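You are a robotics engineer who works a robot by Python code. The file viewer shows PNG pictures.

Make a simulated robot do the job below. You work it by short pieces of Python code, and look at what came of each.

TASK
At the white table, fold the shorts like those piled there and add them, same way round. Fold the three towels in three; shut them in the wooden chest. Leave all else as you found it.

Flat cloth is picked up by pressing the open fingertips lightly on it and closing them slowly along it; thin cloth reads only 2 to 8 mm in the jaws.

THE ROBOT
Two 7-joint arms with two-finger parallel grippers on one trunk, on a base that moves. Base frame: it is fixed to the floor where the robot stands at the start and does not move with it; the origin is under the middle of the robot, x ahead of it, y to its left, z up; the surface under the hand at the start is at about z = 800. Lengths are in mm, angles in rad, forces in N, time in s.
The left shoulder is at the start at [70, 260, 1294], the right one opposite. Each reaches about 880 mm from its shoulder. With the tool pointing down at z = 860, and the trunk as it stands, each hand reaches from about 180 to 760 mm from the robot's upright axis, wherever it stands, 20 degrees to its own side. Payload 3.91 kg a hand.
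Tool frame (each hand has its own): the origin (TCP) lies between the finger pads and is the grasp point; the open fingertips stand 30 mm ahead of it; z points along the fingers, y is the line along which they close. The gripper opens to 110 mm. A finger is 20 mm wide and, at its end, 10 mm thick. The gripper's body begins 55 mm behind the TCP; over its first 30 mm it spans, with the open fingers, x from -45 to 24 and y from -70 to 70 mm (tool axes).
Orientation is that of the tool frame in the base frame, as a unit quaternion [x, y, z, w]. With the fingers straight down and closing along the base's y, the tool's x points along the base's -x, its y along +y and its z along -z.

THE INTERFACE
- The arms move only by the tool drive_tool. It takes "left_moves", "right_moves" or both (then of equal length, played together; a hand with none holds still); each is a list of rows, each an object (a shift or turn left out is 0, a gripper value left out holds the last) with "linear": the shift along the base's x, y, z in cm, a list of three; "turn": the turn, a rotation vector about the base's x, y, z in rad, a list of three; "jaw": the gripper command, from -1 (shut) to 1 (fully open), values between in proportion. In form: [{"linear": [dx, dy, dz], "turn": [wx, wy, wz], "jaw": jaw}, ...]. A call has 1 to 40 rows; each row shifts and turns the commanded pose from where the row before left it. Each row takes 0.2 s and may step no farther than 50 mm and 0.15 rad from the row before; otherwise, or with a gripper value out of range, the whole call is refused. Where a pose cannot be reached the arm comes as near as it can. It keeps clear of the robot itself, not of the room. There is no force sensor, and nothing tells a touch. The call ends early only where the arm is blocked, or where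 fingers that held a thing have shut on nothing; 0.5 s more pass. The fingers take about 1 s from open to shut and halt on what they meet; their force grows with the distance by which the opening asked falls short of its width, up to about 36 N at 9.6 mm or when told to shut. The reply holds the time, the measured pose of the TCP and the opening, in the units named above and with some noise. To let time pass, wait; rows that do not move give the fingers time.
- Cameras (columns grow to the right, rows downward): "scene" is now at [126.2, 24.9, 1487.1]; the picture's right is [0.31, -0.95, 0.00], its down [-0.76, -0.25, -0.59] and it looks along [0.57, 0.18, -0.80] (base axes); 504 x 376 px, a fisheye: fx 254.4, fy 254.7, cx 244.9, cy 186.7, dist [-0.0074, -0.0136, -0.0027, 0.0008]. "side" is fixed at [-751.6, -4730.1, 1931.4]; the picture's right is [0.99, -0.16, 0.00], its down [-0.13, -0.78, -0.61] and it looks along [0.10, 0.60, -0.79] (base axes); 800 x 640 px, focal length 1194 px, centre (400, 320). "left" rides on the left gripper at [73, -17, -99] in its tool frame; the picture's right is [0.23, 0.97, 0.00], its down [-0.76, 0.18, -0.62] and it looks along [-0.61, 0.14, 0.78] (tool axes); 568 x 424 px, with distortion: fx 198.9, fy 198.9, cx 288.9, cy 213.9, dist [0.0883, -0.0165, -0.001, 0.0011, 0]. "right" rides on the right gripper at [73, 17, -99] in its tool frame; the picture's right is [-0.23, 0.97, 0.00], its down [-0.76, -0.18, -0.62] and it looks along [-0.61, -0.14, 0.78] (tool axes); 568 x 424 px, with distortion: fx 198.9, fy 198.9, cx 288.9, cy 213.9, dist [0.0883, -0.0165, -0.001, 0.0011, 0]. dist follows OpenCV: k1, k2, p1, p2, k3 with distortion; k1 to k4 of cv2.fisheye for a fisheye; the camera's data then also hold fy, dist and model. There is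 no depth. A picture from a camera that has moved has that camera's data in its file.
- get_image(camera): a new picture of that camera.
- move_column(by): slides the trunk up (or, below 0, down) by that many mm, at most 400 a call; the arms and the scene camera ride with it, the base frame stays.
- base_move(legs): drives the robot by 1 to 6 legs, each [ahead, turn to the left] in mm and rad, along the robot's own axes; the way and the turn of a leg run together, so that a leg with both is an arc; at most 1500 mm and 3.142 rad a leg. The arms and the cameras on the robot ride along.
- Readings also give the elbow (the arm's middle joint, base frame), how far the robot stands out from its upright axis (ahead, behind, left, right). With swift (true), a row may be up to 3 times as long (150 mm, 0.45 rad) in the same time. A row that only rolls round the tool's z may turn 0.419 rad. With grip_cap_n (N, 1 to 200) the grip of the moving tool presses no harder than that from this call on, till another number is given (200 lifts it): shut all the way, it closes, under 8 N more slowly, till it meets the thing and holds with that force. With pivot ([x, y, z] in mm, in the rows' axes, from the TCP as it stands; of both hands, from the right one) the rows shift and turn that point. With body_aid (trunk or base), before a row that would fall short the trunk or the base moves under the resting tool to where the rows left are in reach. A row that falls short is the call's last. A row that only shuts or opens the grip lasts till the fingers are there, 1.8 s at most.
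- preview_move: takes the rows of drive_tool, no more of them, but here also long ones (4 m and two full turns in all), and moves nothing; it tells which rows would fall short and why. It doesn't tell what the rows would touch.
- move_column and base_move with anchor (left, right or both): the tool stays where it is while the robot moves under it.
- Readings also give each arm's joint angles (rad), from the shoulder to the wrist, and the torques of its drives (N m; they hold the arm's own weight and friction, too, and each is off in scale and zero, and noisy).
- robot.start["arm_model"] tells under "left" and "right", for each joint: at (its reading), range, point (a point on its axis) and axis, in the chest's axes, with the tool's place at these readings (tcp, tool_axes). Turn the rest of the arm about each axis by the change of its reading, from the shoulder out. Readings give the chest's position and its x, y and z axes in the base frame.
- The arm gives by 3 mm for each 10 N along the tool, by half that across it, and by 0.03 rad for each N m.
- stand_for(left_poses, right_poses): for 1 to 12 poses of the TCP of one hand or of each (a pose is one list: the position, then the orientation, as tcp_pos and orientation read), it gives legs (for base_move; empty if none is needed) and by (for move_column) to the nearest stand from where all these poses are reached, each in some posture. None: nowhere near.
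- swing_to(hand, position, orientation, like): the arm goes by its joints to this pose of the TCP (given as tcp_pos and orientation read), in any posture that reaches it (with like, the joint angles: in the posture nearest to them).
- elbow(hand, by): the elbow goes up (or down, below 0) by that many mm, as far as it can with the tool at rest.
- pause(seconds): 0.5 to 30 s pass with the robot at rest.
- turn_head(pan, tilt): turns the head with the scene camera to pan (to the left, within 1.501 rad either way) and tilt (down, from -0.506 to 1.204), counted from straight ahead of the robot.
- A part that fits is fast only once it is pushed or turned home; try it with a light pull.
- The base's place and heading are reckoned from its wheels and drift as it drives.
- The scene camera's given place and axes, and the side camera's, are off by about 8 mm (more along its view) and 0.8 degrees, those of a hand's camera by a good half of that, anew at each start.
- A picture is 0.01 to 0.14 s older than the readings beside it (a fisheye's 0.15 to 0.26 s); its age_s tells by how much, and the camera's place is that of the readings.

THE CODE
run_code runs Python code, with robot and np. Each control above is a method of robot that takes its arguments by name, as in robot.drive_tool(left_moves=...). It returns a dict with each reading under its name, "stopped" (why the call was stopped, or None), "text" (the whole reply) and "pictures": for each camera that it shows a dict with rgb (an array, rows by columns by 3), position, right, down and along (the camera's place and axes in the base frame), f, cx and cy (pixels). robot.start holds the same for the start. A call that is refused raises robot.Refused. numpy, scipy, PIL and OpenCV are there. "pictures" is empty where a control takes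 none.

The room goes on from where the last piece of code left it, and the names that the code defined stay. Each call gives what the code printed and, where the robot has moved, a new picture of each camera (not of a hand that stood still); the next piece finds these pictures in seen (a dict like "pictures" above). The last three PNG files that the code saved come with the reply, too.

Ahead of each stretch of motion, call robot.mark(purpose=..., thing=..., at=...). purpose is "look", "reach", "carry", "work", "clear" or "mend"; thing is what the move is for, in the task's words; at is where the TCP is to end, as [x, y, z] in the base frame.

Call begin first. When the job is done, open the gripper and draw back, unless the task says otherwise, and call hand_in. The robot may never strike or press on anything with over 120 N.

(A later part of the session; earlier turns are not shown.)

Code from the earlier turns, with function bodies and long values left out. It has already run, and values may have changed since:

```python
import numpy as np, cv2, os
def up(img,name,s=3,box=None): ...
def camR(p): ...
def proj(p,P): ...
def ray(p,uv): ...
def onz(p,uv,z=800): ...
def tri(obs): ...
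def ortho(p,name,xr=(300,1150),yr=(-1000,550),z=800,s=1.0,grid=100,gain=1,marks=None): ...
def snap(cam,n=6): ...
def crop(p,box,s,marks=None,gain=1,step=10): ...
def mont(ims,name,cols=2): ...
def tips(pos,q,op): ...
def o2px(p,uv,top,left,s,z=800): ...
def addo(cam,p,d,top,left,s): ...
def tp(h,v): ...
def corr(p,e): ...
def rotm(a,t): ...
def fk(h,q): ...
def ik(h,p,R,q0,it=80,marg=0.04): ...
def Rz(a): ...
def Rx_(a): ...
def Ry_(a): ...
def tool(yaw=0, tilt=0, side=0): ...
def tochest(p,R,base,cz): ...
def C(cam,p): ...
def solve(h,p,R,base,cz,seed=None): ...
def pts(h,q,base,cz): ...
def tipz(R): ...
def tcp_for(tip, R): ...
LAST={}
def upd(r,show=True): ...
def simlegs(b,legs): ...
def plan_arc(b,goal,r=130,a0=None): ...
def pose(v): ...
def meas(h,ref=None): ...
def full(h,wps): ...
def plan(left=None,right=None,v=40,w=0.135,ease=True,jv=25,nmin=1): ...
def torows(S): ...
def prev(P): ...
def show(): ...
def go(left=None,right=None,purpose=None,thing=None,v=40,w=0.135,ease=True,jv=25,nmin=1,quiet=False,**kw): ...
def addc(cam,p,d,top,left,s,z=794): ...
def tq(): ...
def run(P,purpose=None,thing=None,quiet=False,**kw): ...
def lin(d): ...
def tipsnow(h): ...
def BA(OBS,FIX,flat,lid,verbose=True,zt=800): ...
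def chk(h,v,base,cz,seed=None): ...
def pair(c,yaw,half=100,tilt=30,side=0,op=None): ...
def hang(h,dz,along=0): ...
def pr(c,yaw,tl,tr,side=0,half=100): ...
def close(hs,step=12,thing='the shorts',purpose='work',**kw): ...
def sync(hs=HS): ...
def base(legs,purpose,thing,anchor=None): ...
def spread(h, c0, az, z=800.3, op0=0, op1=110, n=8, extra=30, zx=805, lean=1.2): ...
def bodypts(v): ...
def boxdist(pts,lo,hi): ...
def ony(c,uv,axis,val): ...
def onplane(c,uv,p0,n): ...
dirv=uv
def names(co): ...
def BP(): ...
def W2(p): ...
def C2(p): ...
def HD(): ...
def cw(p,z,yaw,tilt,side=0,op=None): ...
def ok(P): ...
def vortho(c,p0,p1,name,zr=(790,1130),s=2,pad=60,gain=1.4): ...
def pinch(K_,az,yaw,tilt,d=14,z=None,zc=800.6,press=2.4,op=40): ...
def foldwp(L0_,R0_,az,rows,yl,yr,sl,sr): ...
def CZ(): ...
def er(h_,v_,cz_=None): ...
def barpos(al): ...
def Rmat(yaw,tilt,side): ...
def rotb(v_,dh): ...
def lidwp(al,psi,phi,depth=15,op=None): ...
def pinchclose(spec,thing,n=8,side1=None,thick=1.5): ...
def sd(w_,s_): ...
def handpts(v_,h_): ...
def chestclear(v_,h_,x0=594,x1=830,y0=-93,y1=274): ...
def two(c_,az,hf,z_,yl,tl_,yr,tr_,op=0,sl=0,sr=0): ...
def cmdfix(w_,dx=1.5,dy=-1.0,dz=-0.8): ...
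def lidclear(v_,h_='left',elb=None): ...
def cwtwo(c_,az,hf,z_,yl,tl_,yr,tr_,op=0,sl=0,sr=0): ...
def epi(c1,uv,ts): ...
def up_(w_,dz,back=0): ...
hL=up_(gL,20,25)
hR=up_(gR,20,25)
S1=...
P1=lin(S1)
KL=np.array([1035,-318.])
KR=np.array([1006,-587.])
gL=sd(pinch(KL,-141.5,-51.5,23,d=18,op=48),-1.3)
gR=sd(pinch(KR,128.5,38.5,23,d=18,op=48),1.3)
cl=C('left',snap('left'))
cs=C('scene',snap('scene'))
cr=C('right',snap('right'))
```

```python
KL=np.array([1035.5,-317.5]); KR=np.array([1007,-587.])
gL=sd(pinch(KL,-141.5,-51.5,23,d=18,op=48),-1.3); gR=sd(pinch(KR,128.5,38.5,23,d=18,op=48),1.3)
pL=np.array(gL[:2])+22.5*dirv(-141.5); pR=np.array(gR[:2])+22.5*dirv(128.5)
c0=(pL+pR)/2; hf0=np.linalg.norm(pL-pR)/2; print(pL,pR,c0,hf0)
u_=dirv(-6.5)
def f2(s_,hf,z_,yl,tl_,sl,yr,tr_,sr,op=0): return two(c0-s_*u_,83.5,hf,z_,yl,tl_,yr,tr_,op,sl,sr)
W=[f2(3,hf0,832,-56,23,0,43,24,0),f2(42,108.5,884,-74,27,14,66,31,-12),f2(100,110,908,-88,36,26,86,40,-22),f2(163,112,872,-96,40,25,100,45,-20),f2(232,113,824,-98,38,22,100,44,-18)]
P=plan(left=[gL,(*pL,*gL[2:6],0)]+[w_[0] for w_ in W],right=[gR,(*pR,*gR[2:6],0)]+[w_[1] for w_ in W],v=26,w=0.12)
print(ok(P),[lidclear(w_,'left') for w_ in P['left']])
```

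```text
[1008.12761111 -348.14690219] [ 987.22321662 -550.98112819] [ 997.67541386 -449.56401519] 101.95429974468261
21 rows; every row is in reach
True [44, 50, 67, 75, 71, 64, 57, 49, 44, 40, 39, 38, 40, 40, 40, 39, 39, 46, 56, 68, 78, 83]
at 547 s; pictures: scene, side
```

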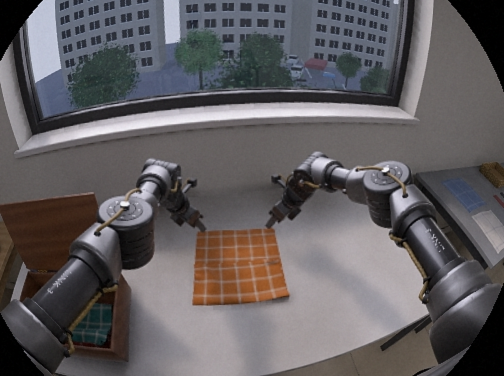

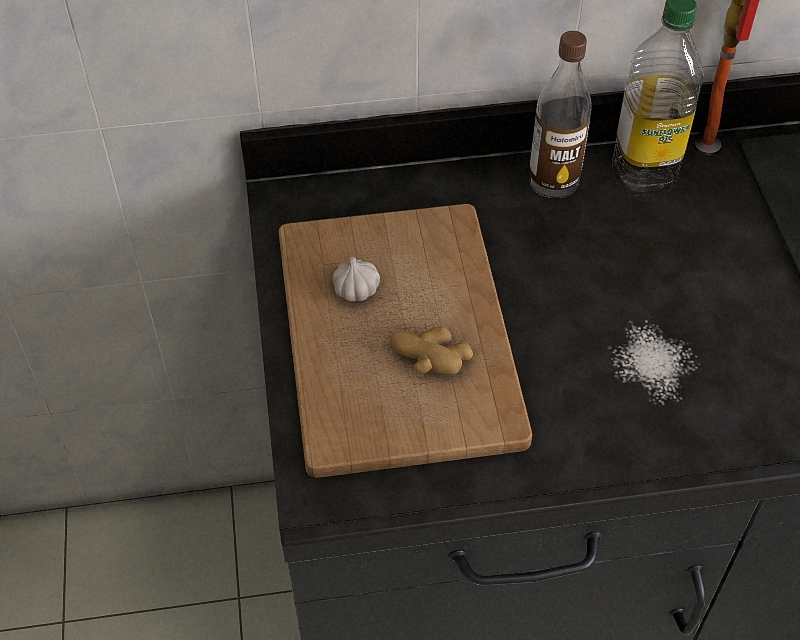

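```python
run(plan(left=[up_(gL,8),gL],right=[up_(gR,8),gR],v=15),'reach','orange towel (far corners)')
pinchclose({'left':-141.5,'right':128.5},'orange towel (far corners)',n=9,side1=4)
run(plan(left=[W[0][0]],right=[W[0][1]],v=14),'work','orange towel (second fold)')
cl=C('left',snap('left')); cs=C('scene',snap('scene')); cr=C('right',snap('right'))
crop(cl,(200,90,400,270),4.5,gain=1.4).save('a.png')
crop(cr,(180,90,380,270),4.5,gain=1.2).save('c.png')
crop(cs,(170,190,310,315),6,gain=1.3).save('b.png')
```

```text
t 548.9 5 rows cz 1249.9
  left tip [1025.1, -334.0, 804.8, -51.3, 23.3, -1.3, 47.9] err [-0.6, 0.1, 2.7, 0.2, 0.3, 0.0] q [1.32, -0.15, -2.26, 0.24, -0.64, 0.59, -1.5] elb [715.0, -194.0, 1138.0]
  right tip [1000.6, -568.1, 804.7, 38.3, 23.3, 1.1, 48.3] err [-0.6, 0.5, 2.5, -0.2, 0.3, -0.2] q [1.39, 0.14, -2.1, 0.6, -0.66, 0.39, -1.59] elb [685.0, -661.0, 1165.0]
t 551.2 11 rows cz 1249.5
  left tip [1008.7, -347.8, 805.2, -51.5, 23.4, -3.8, 2.4] err [0.5, 0.3, 3.1, -0.0, 0.4, 0.2] q [1.36, -0.08, -2.14, 0.43, -0.68, 0.47, -1.51] elb [726.0, -173.0, 1153.0]
  right tip [987.4, -550.9, 805.1, 38.4, 23.2, 3.7, 2.1] err [0.2, 0.1, 3.0, -0.1, 0.2, -0.3] q [1.39, 0.16, -2.06, 0.68, -0.68, 0.36, -1.56] elb [684.0, -669.0, 1169.0]
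t 552.5 4 rows cz 1249.5
  left tip [1005.9, -347.6, 832.2, -56.2, 23.2, -0.2, 2.4] err [-0.3, 0.3, 0.2, -0.2, 0.2, -0.2] q [1.44, 0.0, -2.07, 0.66, -0.72, 0.32, -1.56] elb [739.0, -143.0, 1185.0]
  right tip [982.7, -550.8, 832.7, 42.9, 24.1, -0.0, 2.1] err [-0.5, -0.3, 0.7, -0.1, 0.1, -0.0] q [1.46, 0.24, -2.04, 0.89, -0.68, 0.25, -1.59] elb [682.0, -698.0, 1196.0]
at 553 s; pictures: scene, right, left, side, a.png, c.png, b.png
```

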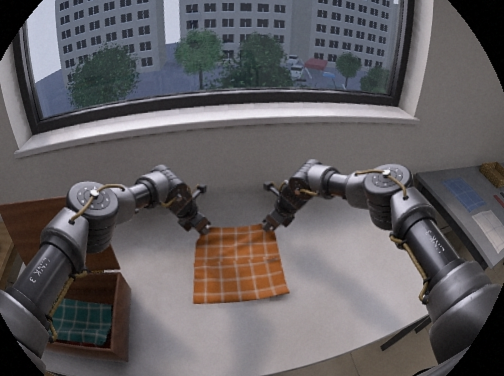

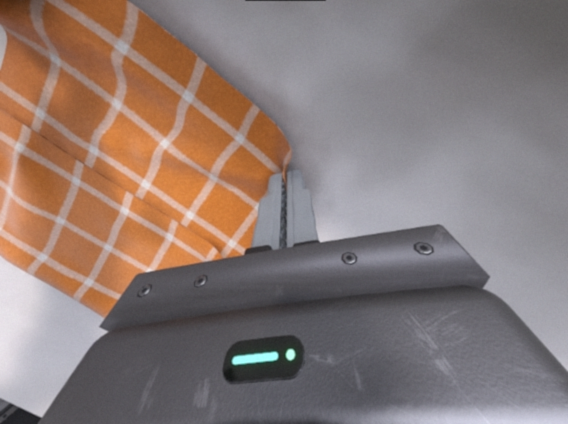

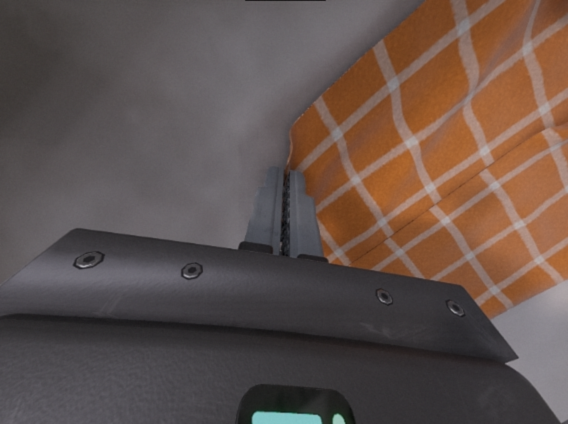

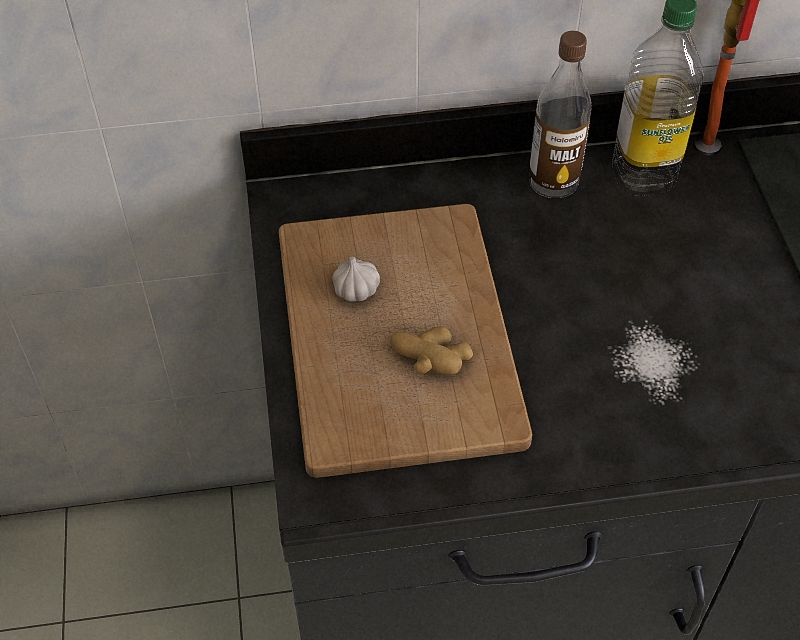

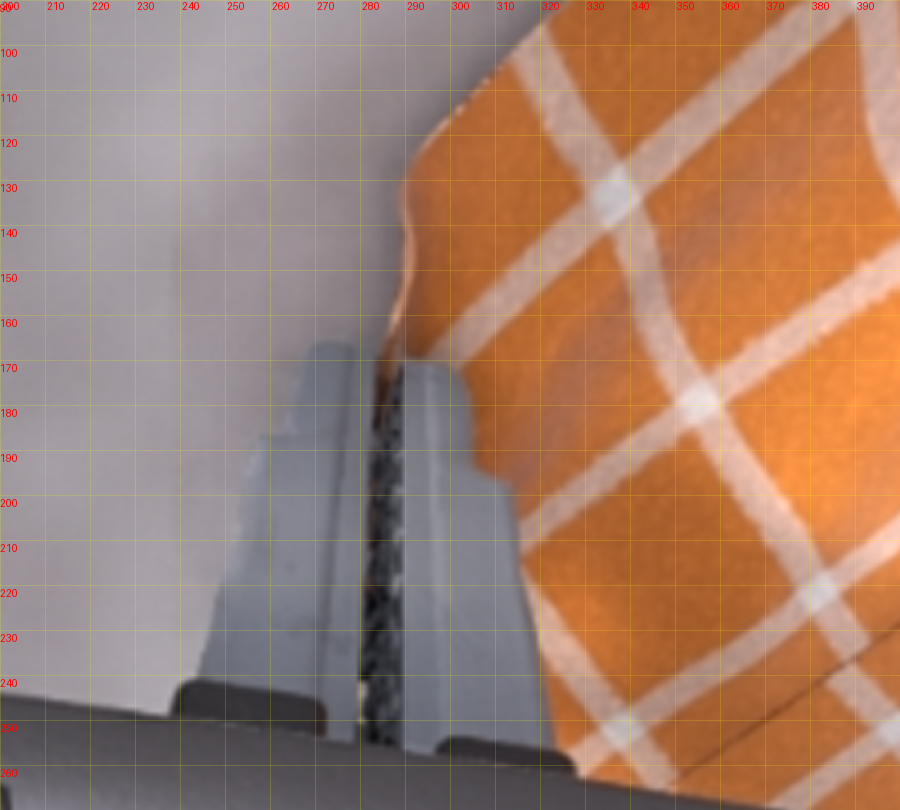

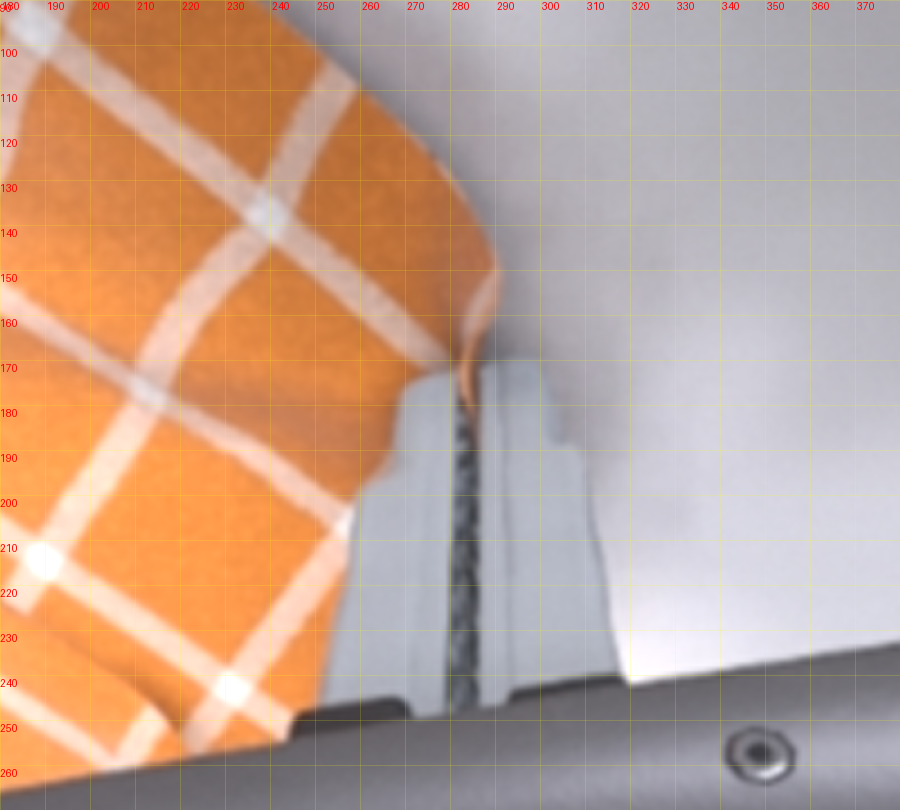

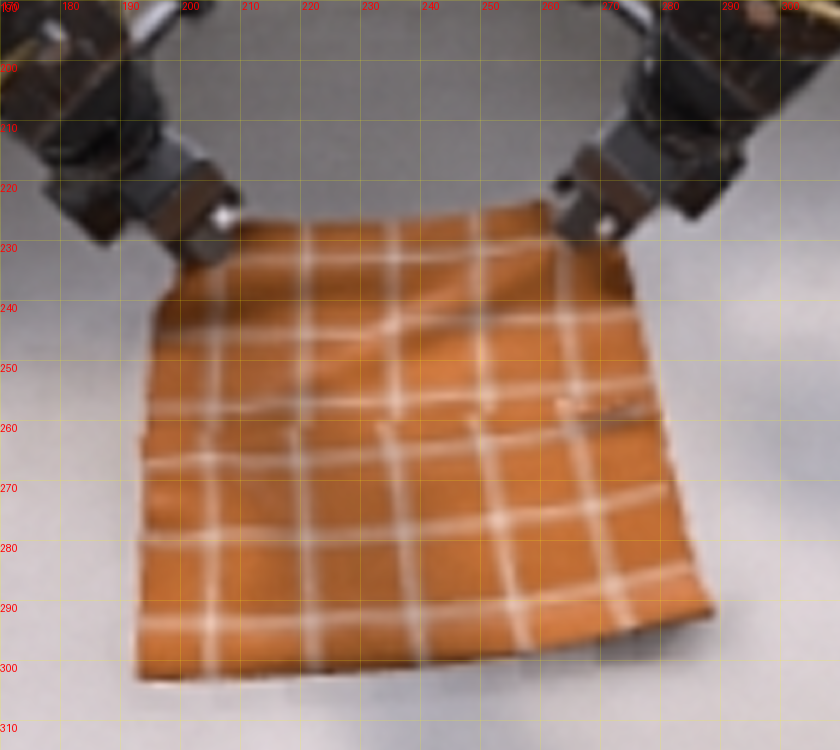

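```python
W=[f2(42,106,884,-74,27,14,66,31,-12),f2(100,109,910,-88,36,26,86,40,-22),f2(163,111,875,-96,40,25,98,44,-20),f2(230,112.5,826,-98,38,22,98,44,-18)]
P=plan(left=[w_[0] for w_ in W],right=[w_[1] for w_ in W],v=24,w=0.11)
if ok(P):
    run(P,'work','orange towel (second fold)')
    cl=C('left',snap('left')); cs=C('scene',snap('scene')); cr=C('right',snap('right'))
    ortho(cs,'a.png',xr=(650,1000),yr=(-620,-230),z=805,s=2.4,grid=50,gain=1.1)
    ortho(cl,'b.png',xr=(650,1000),yr=(-620,-230),z=804,s=2.4,grid=50,gain=1.1)
    ortho(cr,'c.png',xr=(650,1000),yr=(-620,-230),z=804,s=2.4,grid=50,gain=1.1)
```

```text
17 rows; every row is in reach
t 556.4 17 rows cz 1250.1
  left tip [781.2, -313.6, 828.2, -98.0, 38.8, 22.2, 2.4] err [-0.7, -1.9, 2.2, -0.0, 0.8, 0.2] q [1.39, 0.6, -2.14, 1.88, -0.16, -0.28, -2.35] elb [707.0, 78.0, 1174.0]
  right tip [755.4, -533.9, 826.8, 98.1, 44.6, -18.4, 2.1] err [-1.0, 1.4, 0.8, 0.1, 0.6, -0.4] q [1.44, 0.75, -2.22, 1.71, -0.15, 0.27, -2.56] elb [584.0, -864.0, 1192.0]
at 556 s; pictures: scene, right, left, side, a.png, b.png, c.png
```

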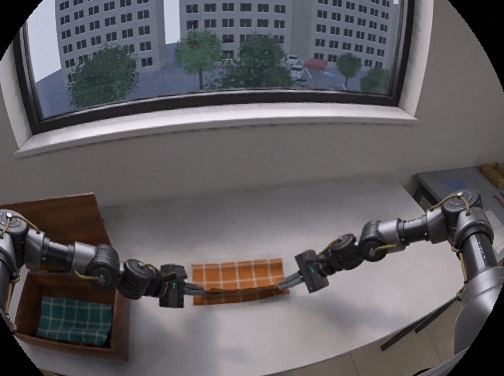

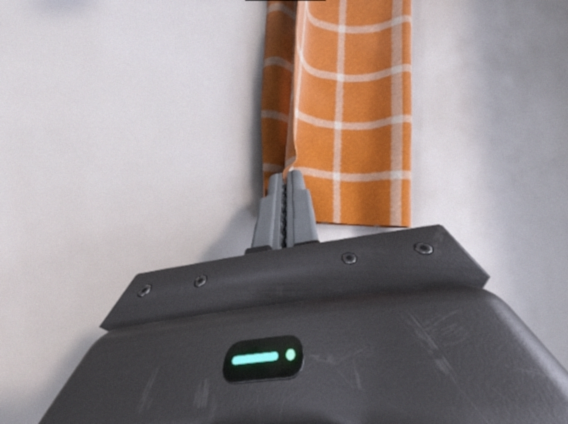

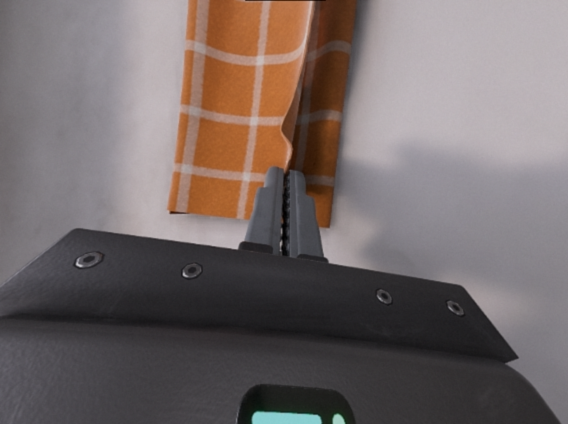

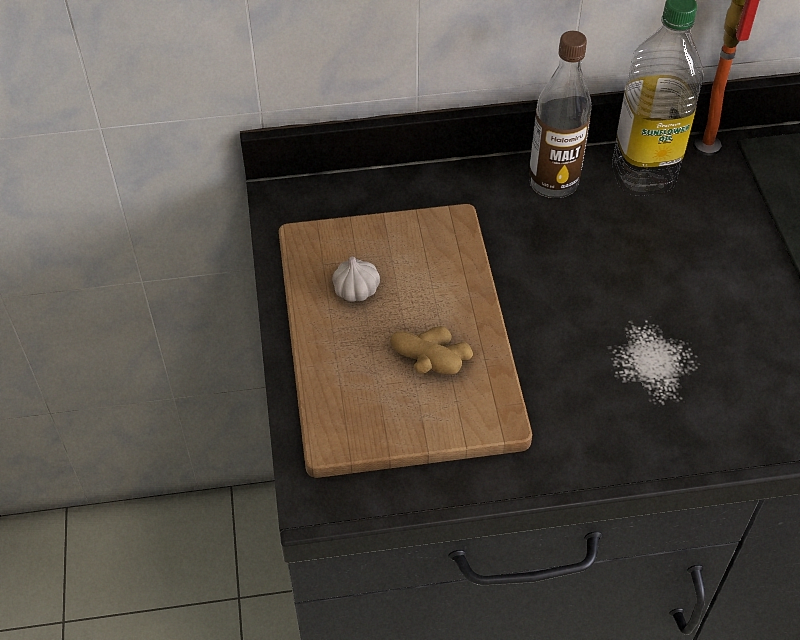

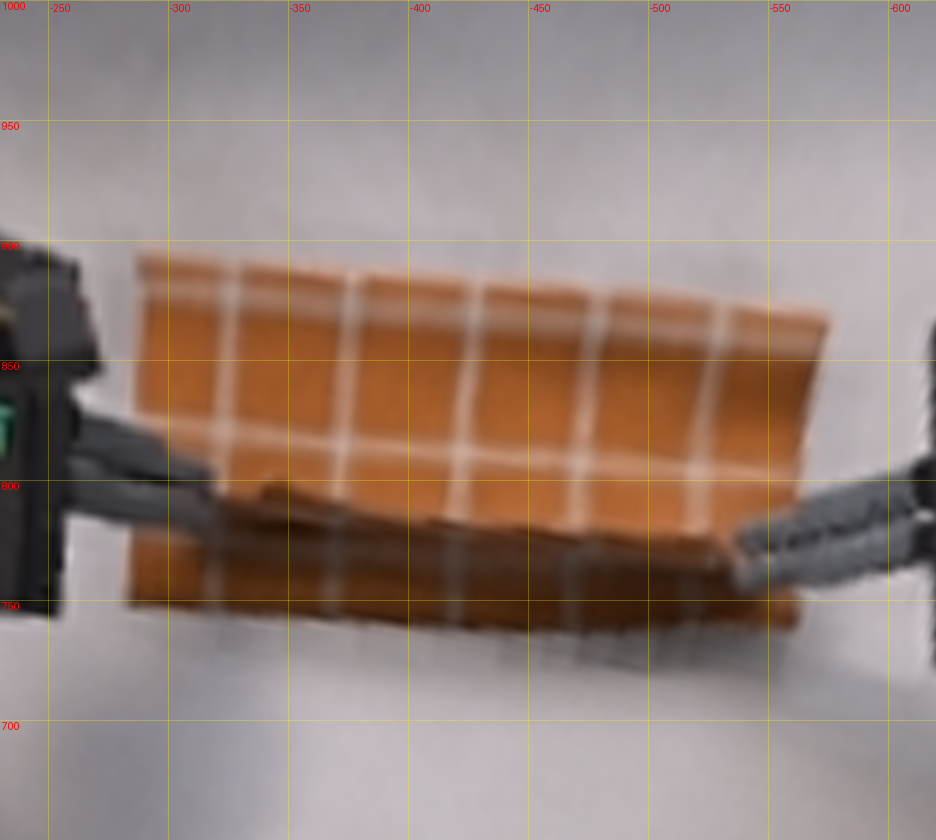

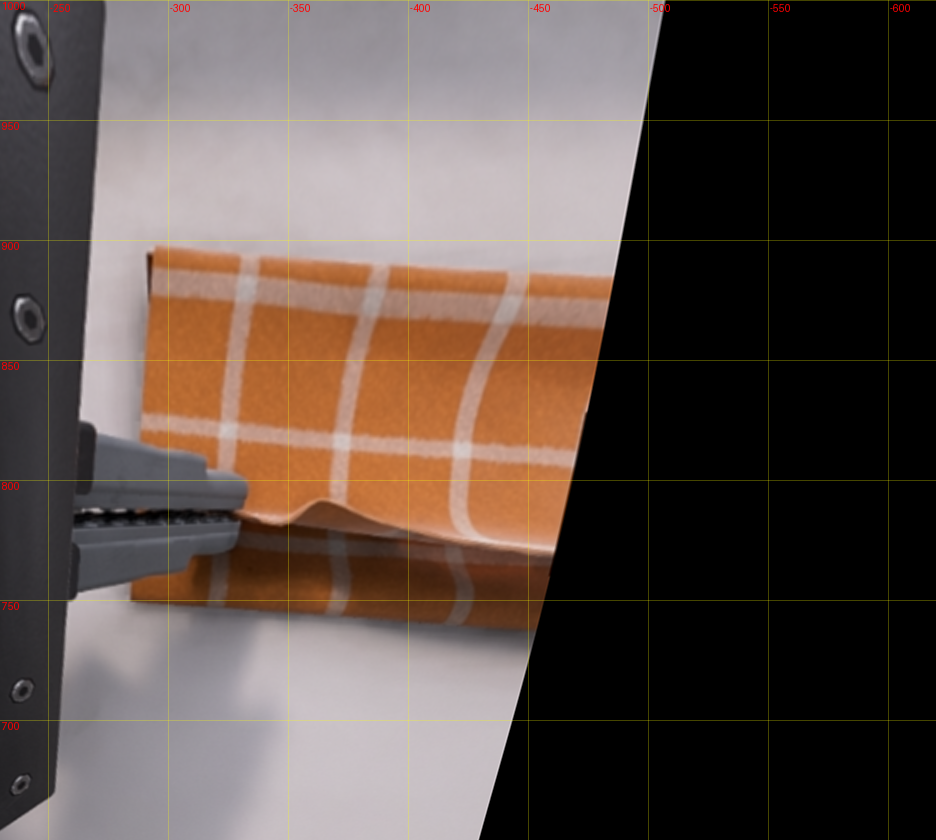

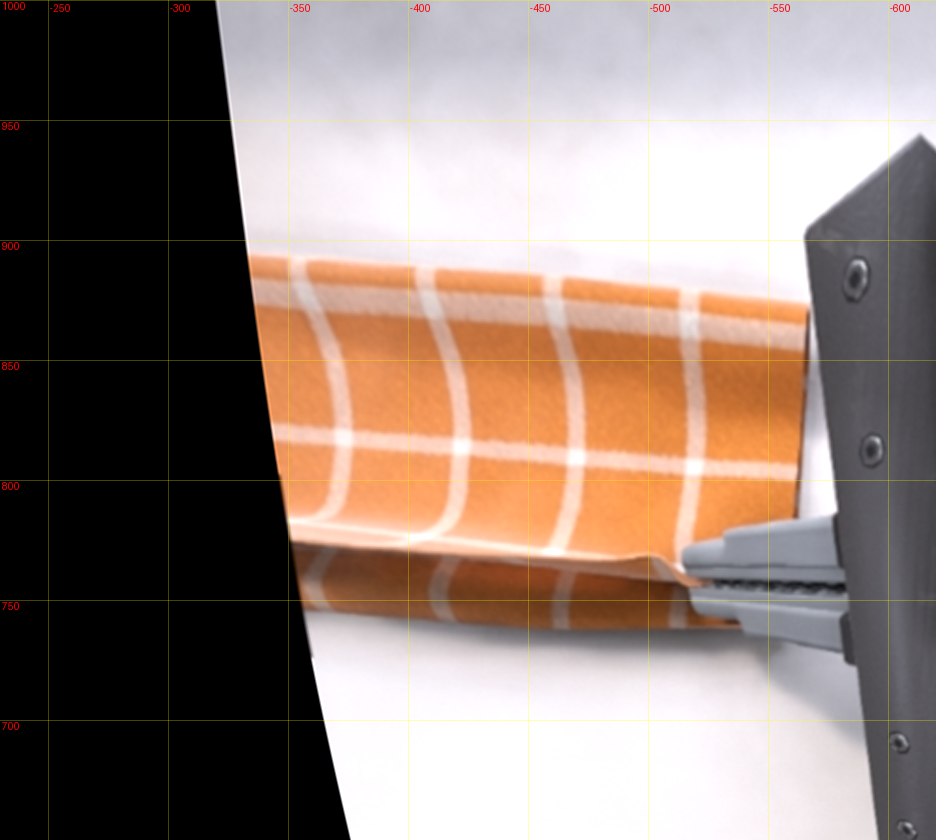

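```python
def f3(s_,hf,zl,zr,yl,tl_,sl,yr,tr_,sr,op):
    a_,b_=f2(s_,hf,zl,yl,tl_,sl,yr,tr_,sr,op); b_=list(b_); b_[2]=zr; return a_,tuple(b_)
S=[f3(231,111,823,826,-98,38,20,98,43,-16,0),f3(234,111,822,826,-98,37,18,98,42,-14,14),f3(240,111,822,826,-98,36,15,98,41,-12,22),f3(251,112,821,825,-98,35,11,98,39,-9,26),f3(263,113,821,825,-98,34,7,98,37,-6,30)]
P1=lin({'left':[s_[0] for s_ in S],'right':[s_[1] for s_ in S]})
PL=np.array([748.,-285]); PR=np.array([735.,-562])
gL=sd(pinch(PL,-50,-140,11,d=22,op=56,zc=802,press=3),3); gR=sd(pinch(PR,40,130,11,d=22,op=56,zc=802,press=3),-3)
print(np.round(gL),np.round(gR),er('left',gL),er('right',gR))
m_=f3(272,116,848,852,-108,28,4,106,30,-4,38)
if ok(P1):
    run(P1,'clear','orange towel (second fold)',quiet=True)
    P=plan(left=[m_[0],up_(gL,48)],right=[m_[1],up_(gR,48)],v=25,w=0.125)
    print([lidclear(w_,'left') for w_ in P['left']])
    if ok(P):
        run(P,'reach','folded orange towel')
        cl=C('left',snap('left')); cs=C('scene',snap('scene')); cr=C('right',snap('right'))
        ortho(cs,'a.png',xr=(650,1000),yr=(-620,-230),z=805,s=2.4,grid=50,gain=1.1)
        ortho(cl,'b.png',xr=(690,840),yr=(-400,-250),z=804,s=5,grid=10,gain=1.1)
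        ortho(cr,'c.png',xr=(680,830),yr=(-610,-460),z=804,s=5,grid=10,gain=1.1)
```

```text
[ 759. -305.  801. -140.   11.    3.   56.] [ 749. -544.  801.  130.   11.   -3.   56.] 29 50
5 rows; every row is in reach
[77, 76, 76, 75, 76, 79, 125, 133, 136]
8 rows; every row is in reach
t 560.0 8 rows cz 1250.6
  left tip [758.9, -304.5, 849.5, -139.9, 11.0, 2.7, 55.6] err [0.2, 0.3, 0.6, 0.1, 0.0, -0.3] q [1.7, 0.19, -2.23, 1.71, -0.76, 0.15, -2.41] elb [749.0, -70.0, 1280.0]
  right tip [748.5, -544.8, 849.3, 130.0, 11.1, -3.3, 55.6] err [-0.5, -0.3, 0.4, -0.0, 0.1, -0.3] q [1.7, 0.41, -2.24, 1.74, -0.8, 0.16, -2.63] elb [663.0, -759.0, 1277.0]
at 560 s; pictures: scene, right, left, side, a.png, b.png, c.png
```

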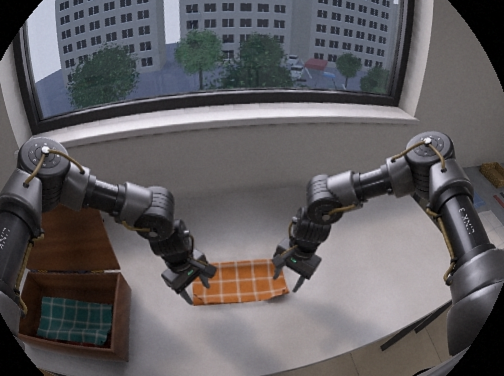

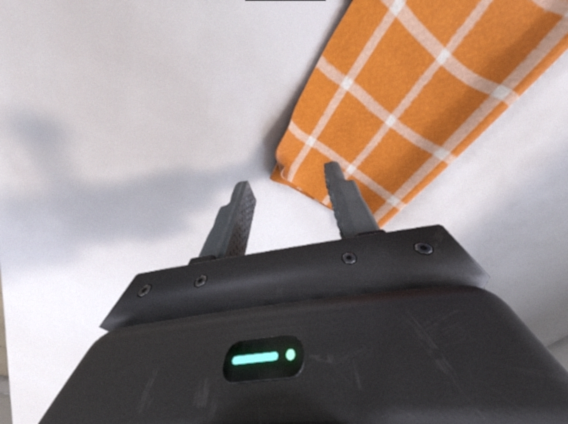

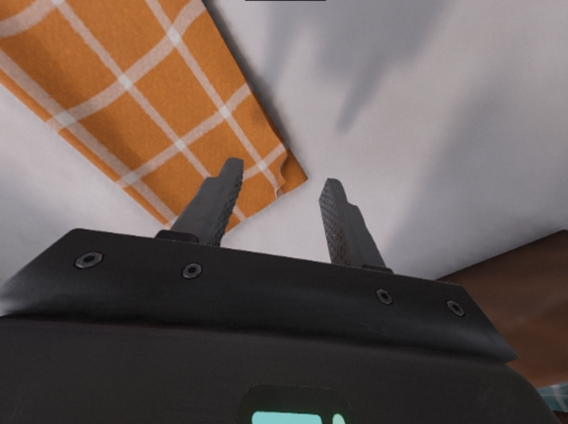

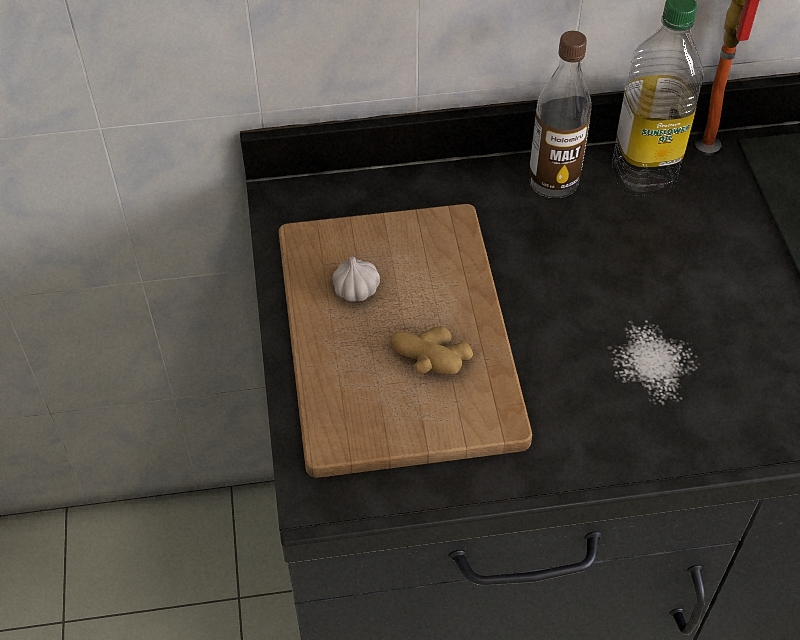

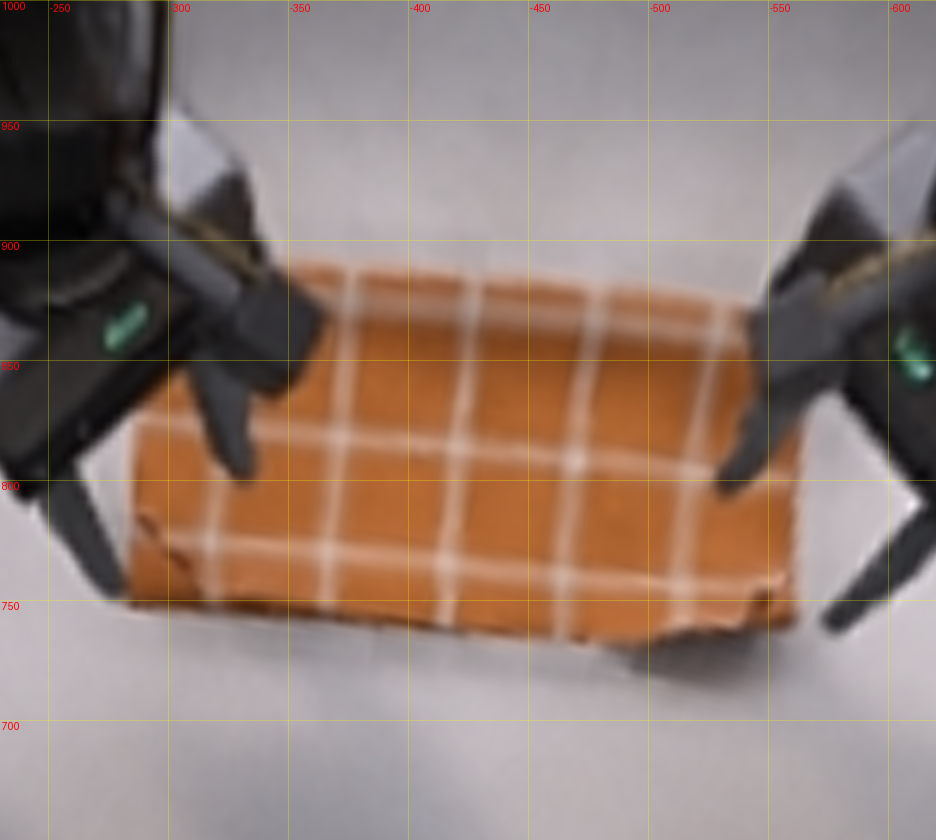

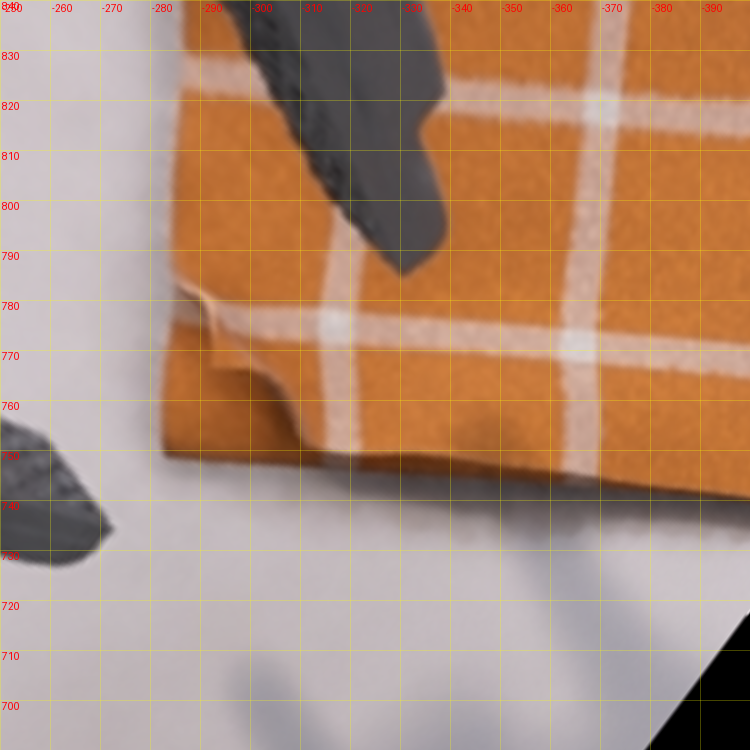

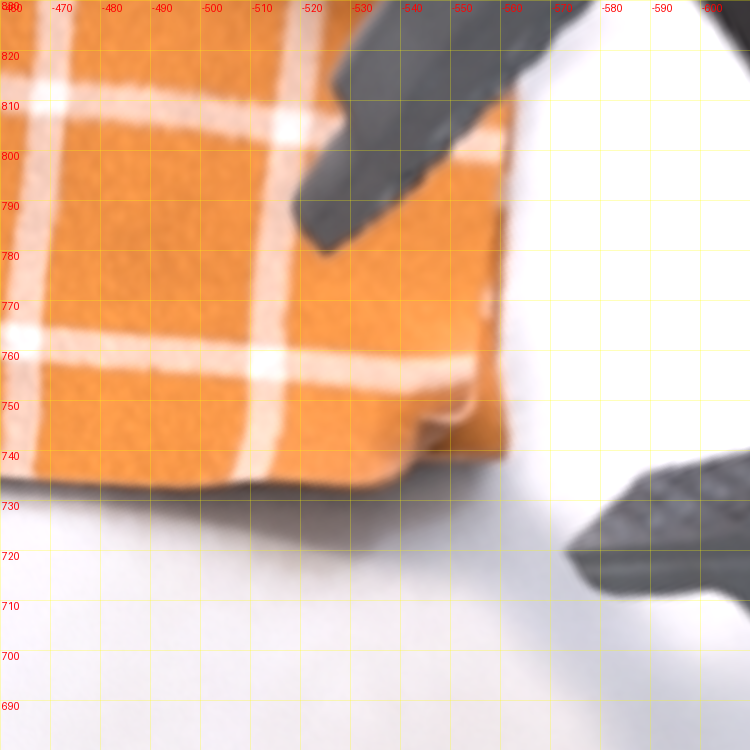

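```python
PL=np.array([748.5,-282.5]); PR=np.array([738.,-561.5])
gL=sd(pinch(PL,-49,-139,11,d=22,op=56,zc=802,press=3),3); gR=sd(pinch(PR,42,132,11,d=22,op=56,zc=802,press=3),-3)
P=plan(left=[up_(gL,12),gL],right=[up_(gR,12),gR],v=16)
if ok(P):
    run(P,'reach','folded orange towel')
    pinchclose({'left':-49,'right':42},'folded orange towel',n=10,side1=6,thick=3.5)
    cl=C('left',snap('left')); cs=C('scene',snap('scene')); cr=C('right',snap('right'))
    crop(cl,(200,90,400,270),4.5,gain=1.2).save('a.png')
    crop(cr,(180,90,380,270),4.5,gain=1.2).save('c.png')
    ortho(cs,'b.png',xr=(550,1000),yr=(-150,320),z=898,s=2,grid=50,gain=1.4)
```

```text
5 rows; every row is in reach
t 561.5 5 rows cz 1250.8
  left tip [759.3, -302.1, 803.6, -139.1, 10.9, 2.7, 55.6] err [-0.3, -0.0, 2.7, -0.1, -0.1, -0.3] q [1.6, 0.17, -2.26, 1.63, -0.73, 0.11, -2.45] elb [750.0, -77.0, 1243.0]
  right tip [750.8, -543.3, 803.7, 131.7, 10.9, -2.8, 55.6] err [-0.6, 0.2, 2.8, -0.3, -0.1, 0.2] q [1.6, 0.36, -2.26, 1.64, -0.76, 0.14, -2.7] elb [670.0, -745.0, 1243.0]
t 564.0 12 rows cz 1250.6
  left tip [774.3, -319.6, 804.1, -138.9, 11.0, 5.9, 3.5] err [-1.4, 0.9, 3.2, 0.1, 0.0, -0.1] q [1.59, 0.16, -2.25, 1.59, -0.7, 0.1, -2.47] elb [750.0, -80.0, 1239.0]
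  right tip [768.0, -527.1, 804.1, 132.2, 10.7, -6.3, 3.5] err [-1.6, -0.0, 3.2, 0.2, -0.3, -0.3] q [1.59, 0.35, -2.24, 1.61, -0.73, 0.13, -2.73] elb [672.0, -740.1, 1238.0]
at 564 s; pictures: scene, right, left, side, a.png, c.png, b.png
```

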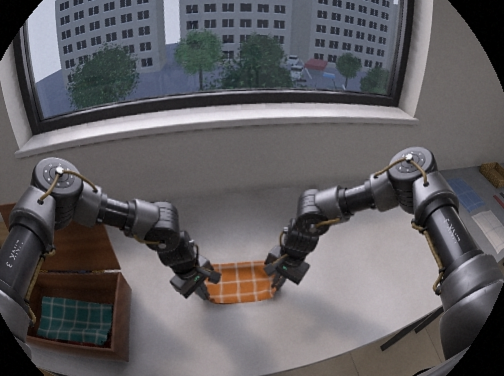

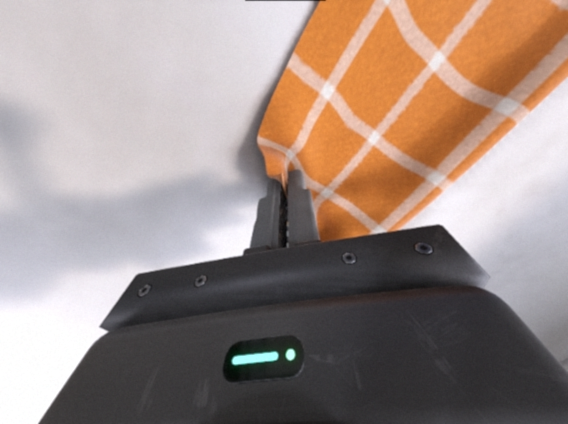

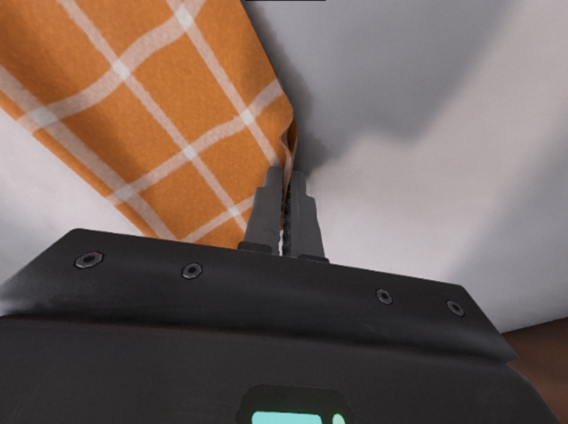

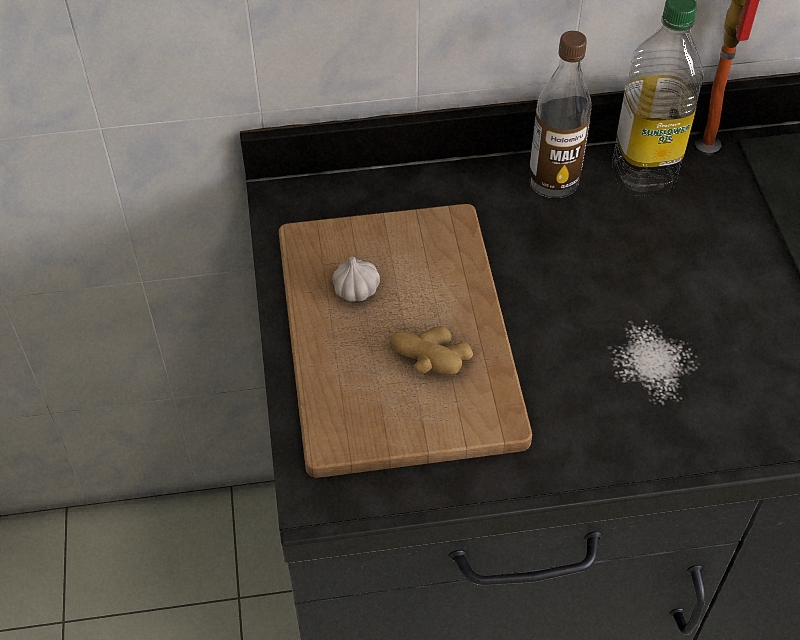

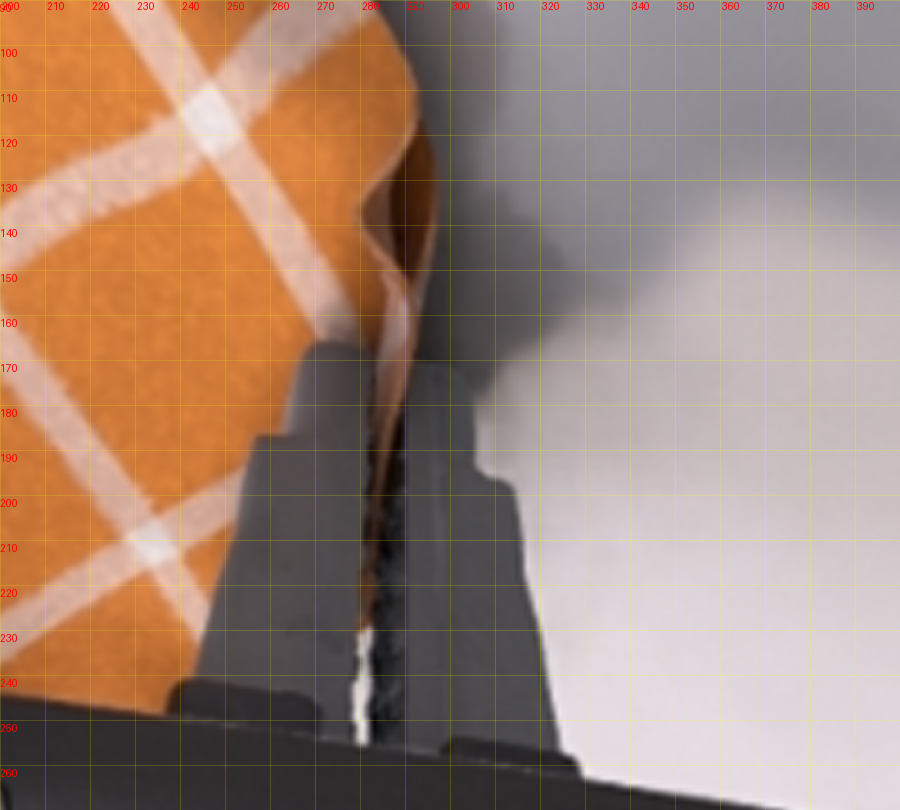

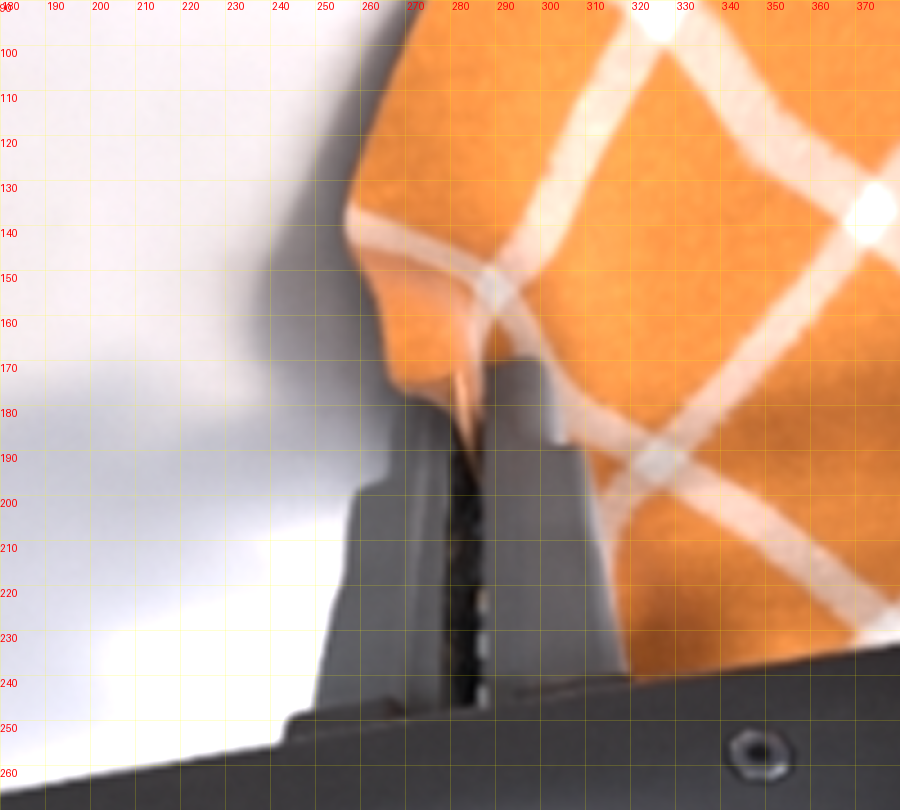

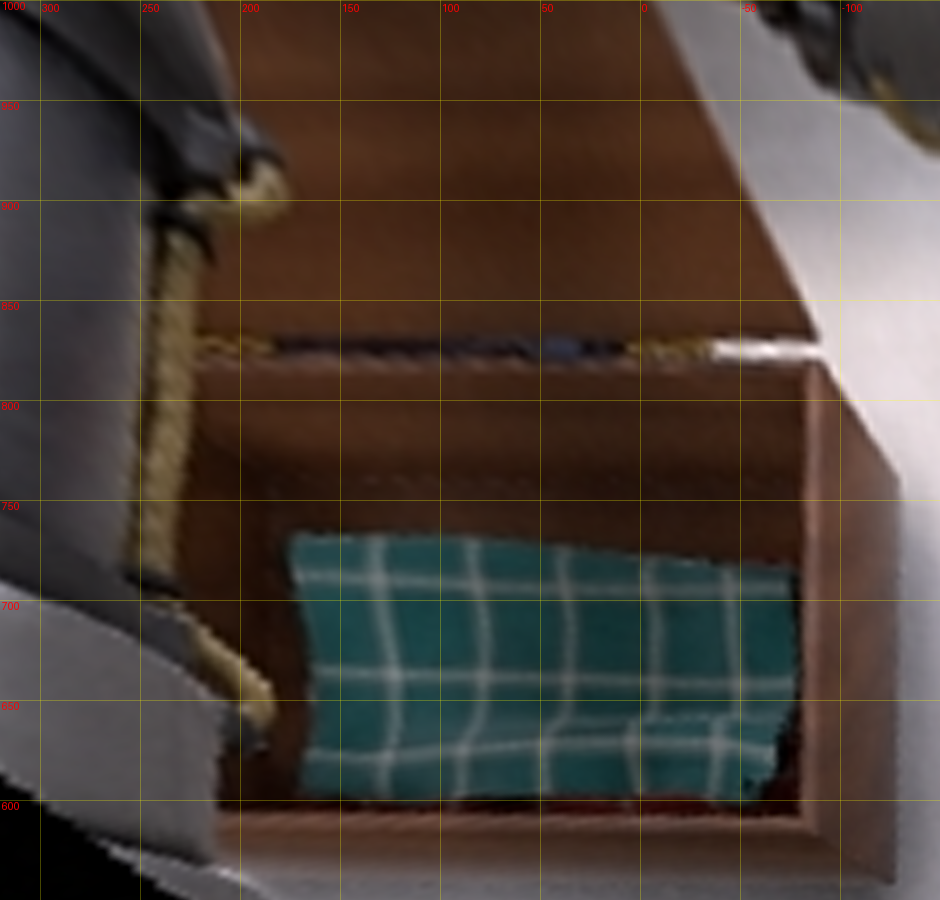

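```python
def placewps(dz=8):
    return [two((748,88),90,108,1012,-92,24,92,26,0,14,-14),two((772,92),90,108,948+dz,-92,20,94,20,0,18,-18),two((756,93),90,108,920+dz,-92,14,95,14,0,16,-16),two((710,93),90,108,876+dz,-92,7,97,7,0,8,-8),two((664,94),90,108,837+dz,-92,3,98,3,0,0,0)]
qL0=np.array(LAST['left_joint angles']); qR0=np.array(LAST['right_joint angles'])
def evalb(b_,cz_=1250,verbose=False):
    out=[]; ql=qL0.copy(); qr=qR0.copy(); m4=[9,9,9]; e3=[0,0,0]
    for wl,wr in placewps():
        e_,ql,el=chk('left',np.array([*wl[:6],0.]),b_,cz_,seed=np.array(ql)); e3[0]=max(e3[0],e_); m4[0]=min(m4[0],ql[3])
        e2,qr,el2=chk('right',np.array([*wr[:6],0.]),b_,cz_,seed=np.array(qr)); e3[1]=max(e3[1],e2); m4[1]=min(m4[1],qr[3])
        if verbose: print(e_,ql,el,e2,qr,el2)
    for al in (0,30,60,85,103):
        w_=lidwp(al,20,20-0.2*al,op=0)
        e_,ql,el=chk('left',np.array(w_),b_,cz_,seed=np.array(ql)); e3[2]=max(e3[2],e_); m4[2]=min(m4[2],ql[3])
        if verbose: print(al,np.round(w_),e_,ql,el)
    return e3,m4
b0=tuple(BP())
for d_ in (0,50,80,110):
    for t_ in (0.45,0.6,0.73):
        b_=tuple(simlegs(b0,[[d_,t_]])); print(d_,t_,np.round(b_,2),evalb(b_))
```

```text
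0 0.45 [ 276.5  -328.6     0.36] ([0, 15, 9], [1.29, 0.98, 0.25])
0 0.6 [ 276.5 -328.6    0.5] ([0, 0, 45], [1.07, 1.24, 0.25])
0 0.73 [ 276.5  -328.6     0.64] ([0, 0, 76], [0.79, 1.43, 0.25])
50 0.45 [ 325.66 -322.17    0.36] ([0, 17, 8], [1.51, 1.16, 0.65])
50 0.6 [ 324.72 -318.57    0.5 ] ([0, 0, 1], [1.34, 1.39, 0.25])
50 0.73 [ 323.63 -315.56    0.64] ([0, 0, 35], [1.15, 1.57, 0.25])
80 0.45 [ 355.16 -318.32    0.36] ([0, 21, 0], [1.63, 1.27, 0.91])
80 0.6 [ 353.66 -312.56    0.5 ] ([0, 0, 11], [1.48, 1.46, 0.58])
80 0.73 [ 351.9  -307.73    0.64] ([0, 0, 6], [1.32, 1.64, 0.25])
110 0.45 [ 3.8465e+02 -3.1446e+02  3.6000e-01] ([0, 28, 0], [1.74, 1.36, 1.13])
110 0.6 [ 382.59 -306.54    0.5 ] ([0, 0, 0], [1.61, 1.53, 0.85])
110 0.73 [ 380.18 -299.91    0.64] ([0, 0, 10], [1.46, 1.7, 0.57])
at 564 s; pictures: none, as the robot has not moved
```

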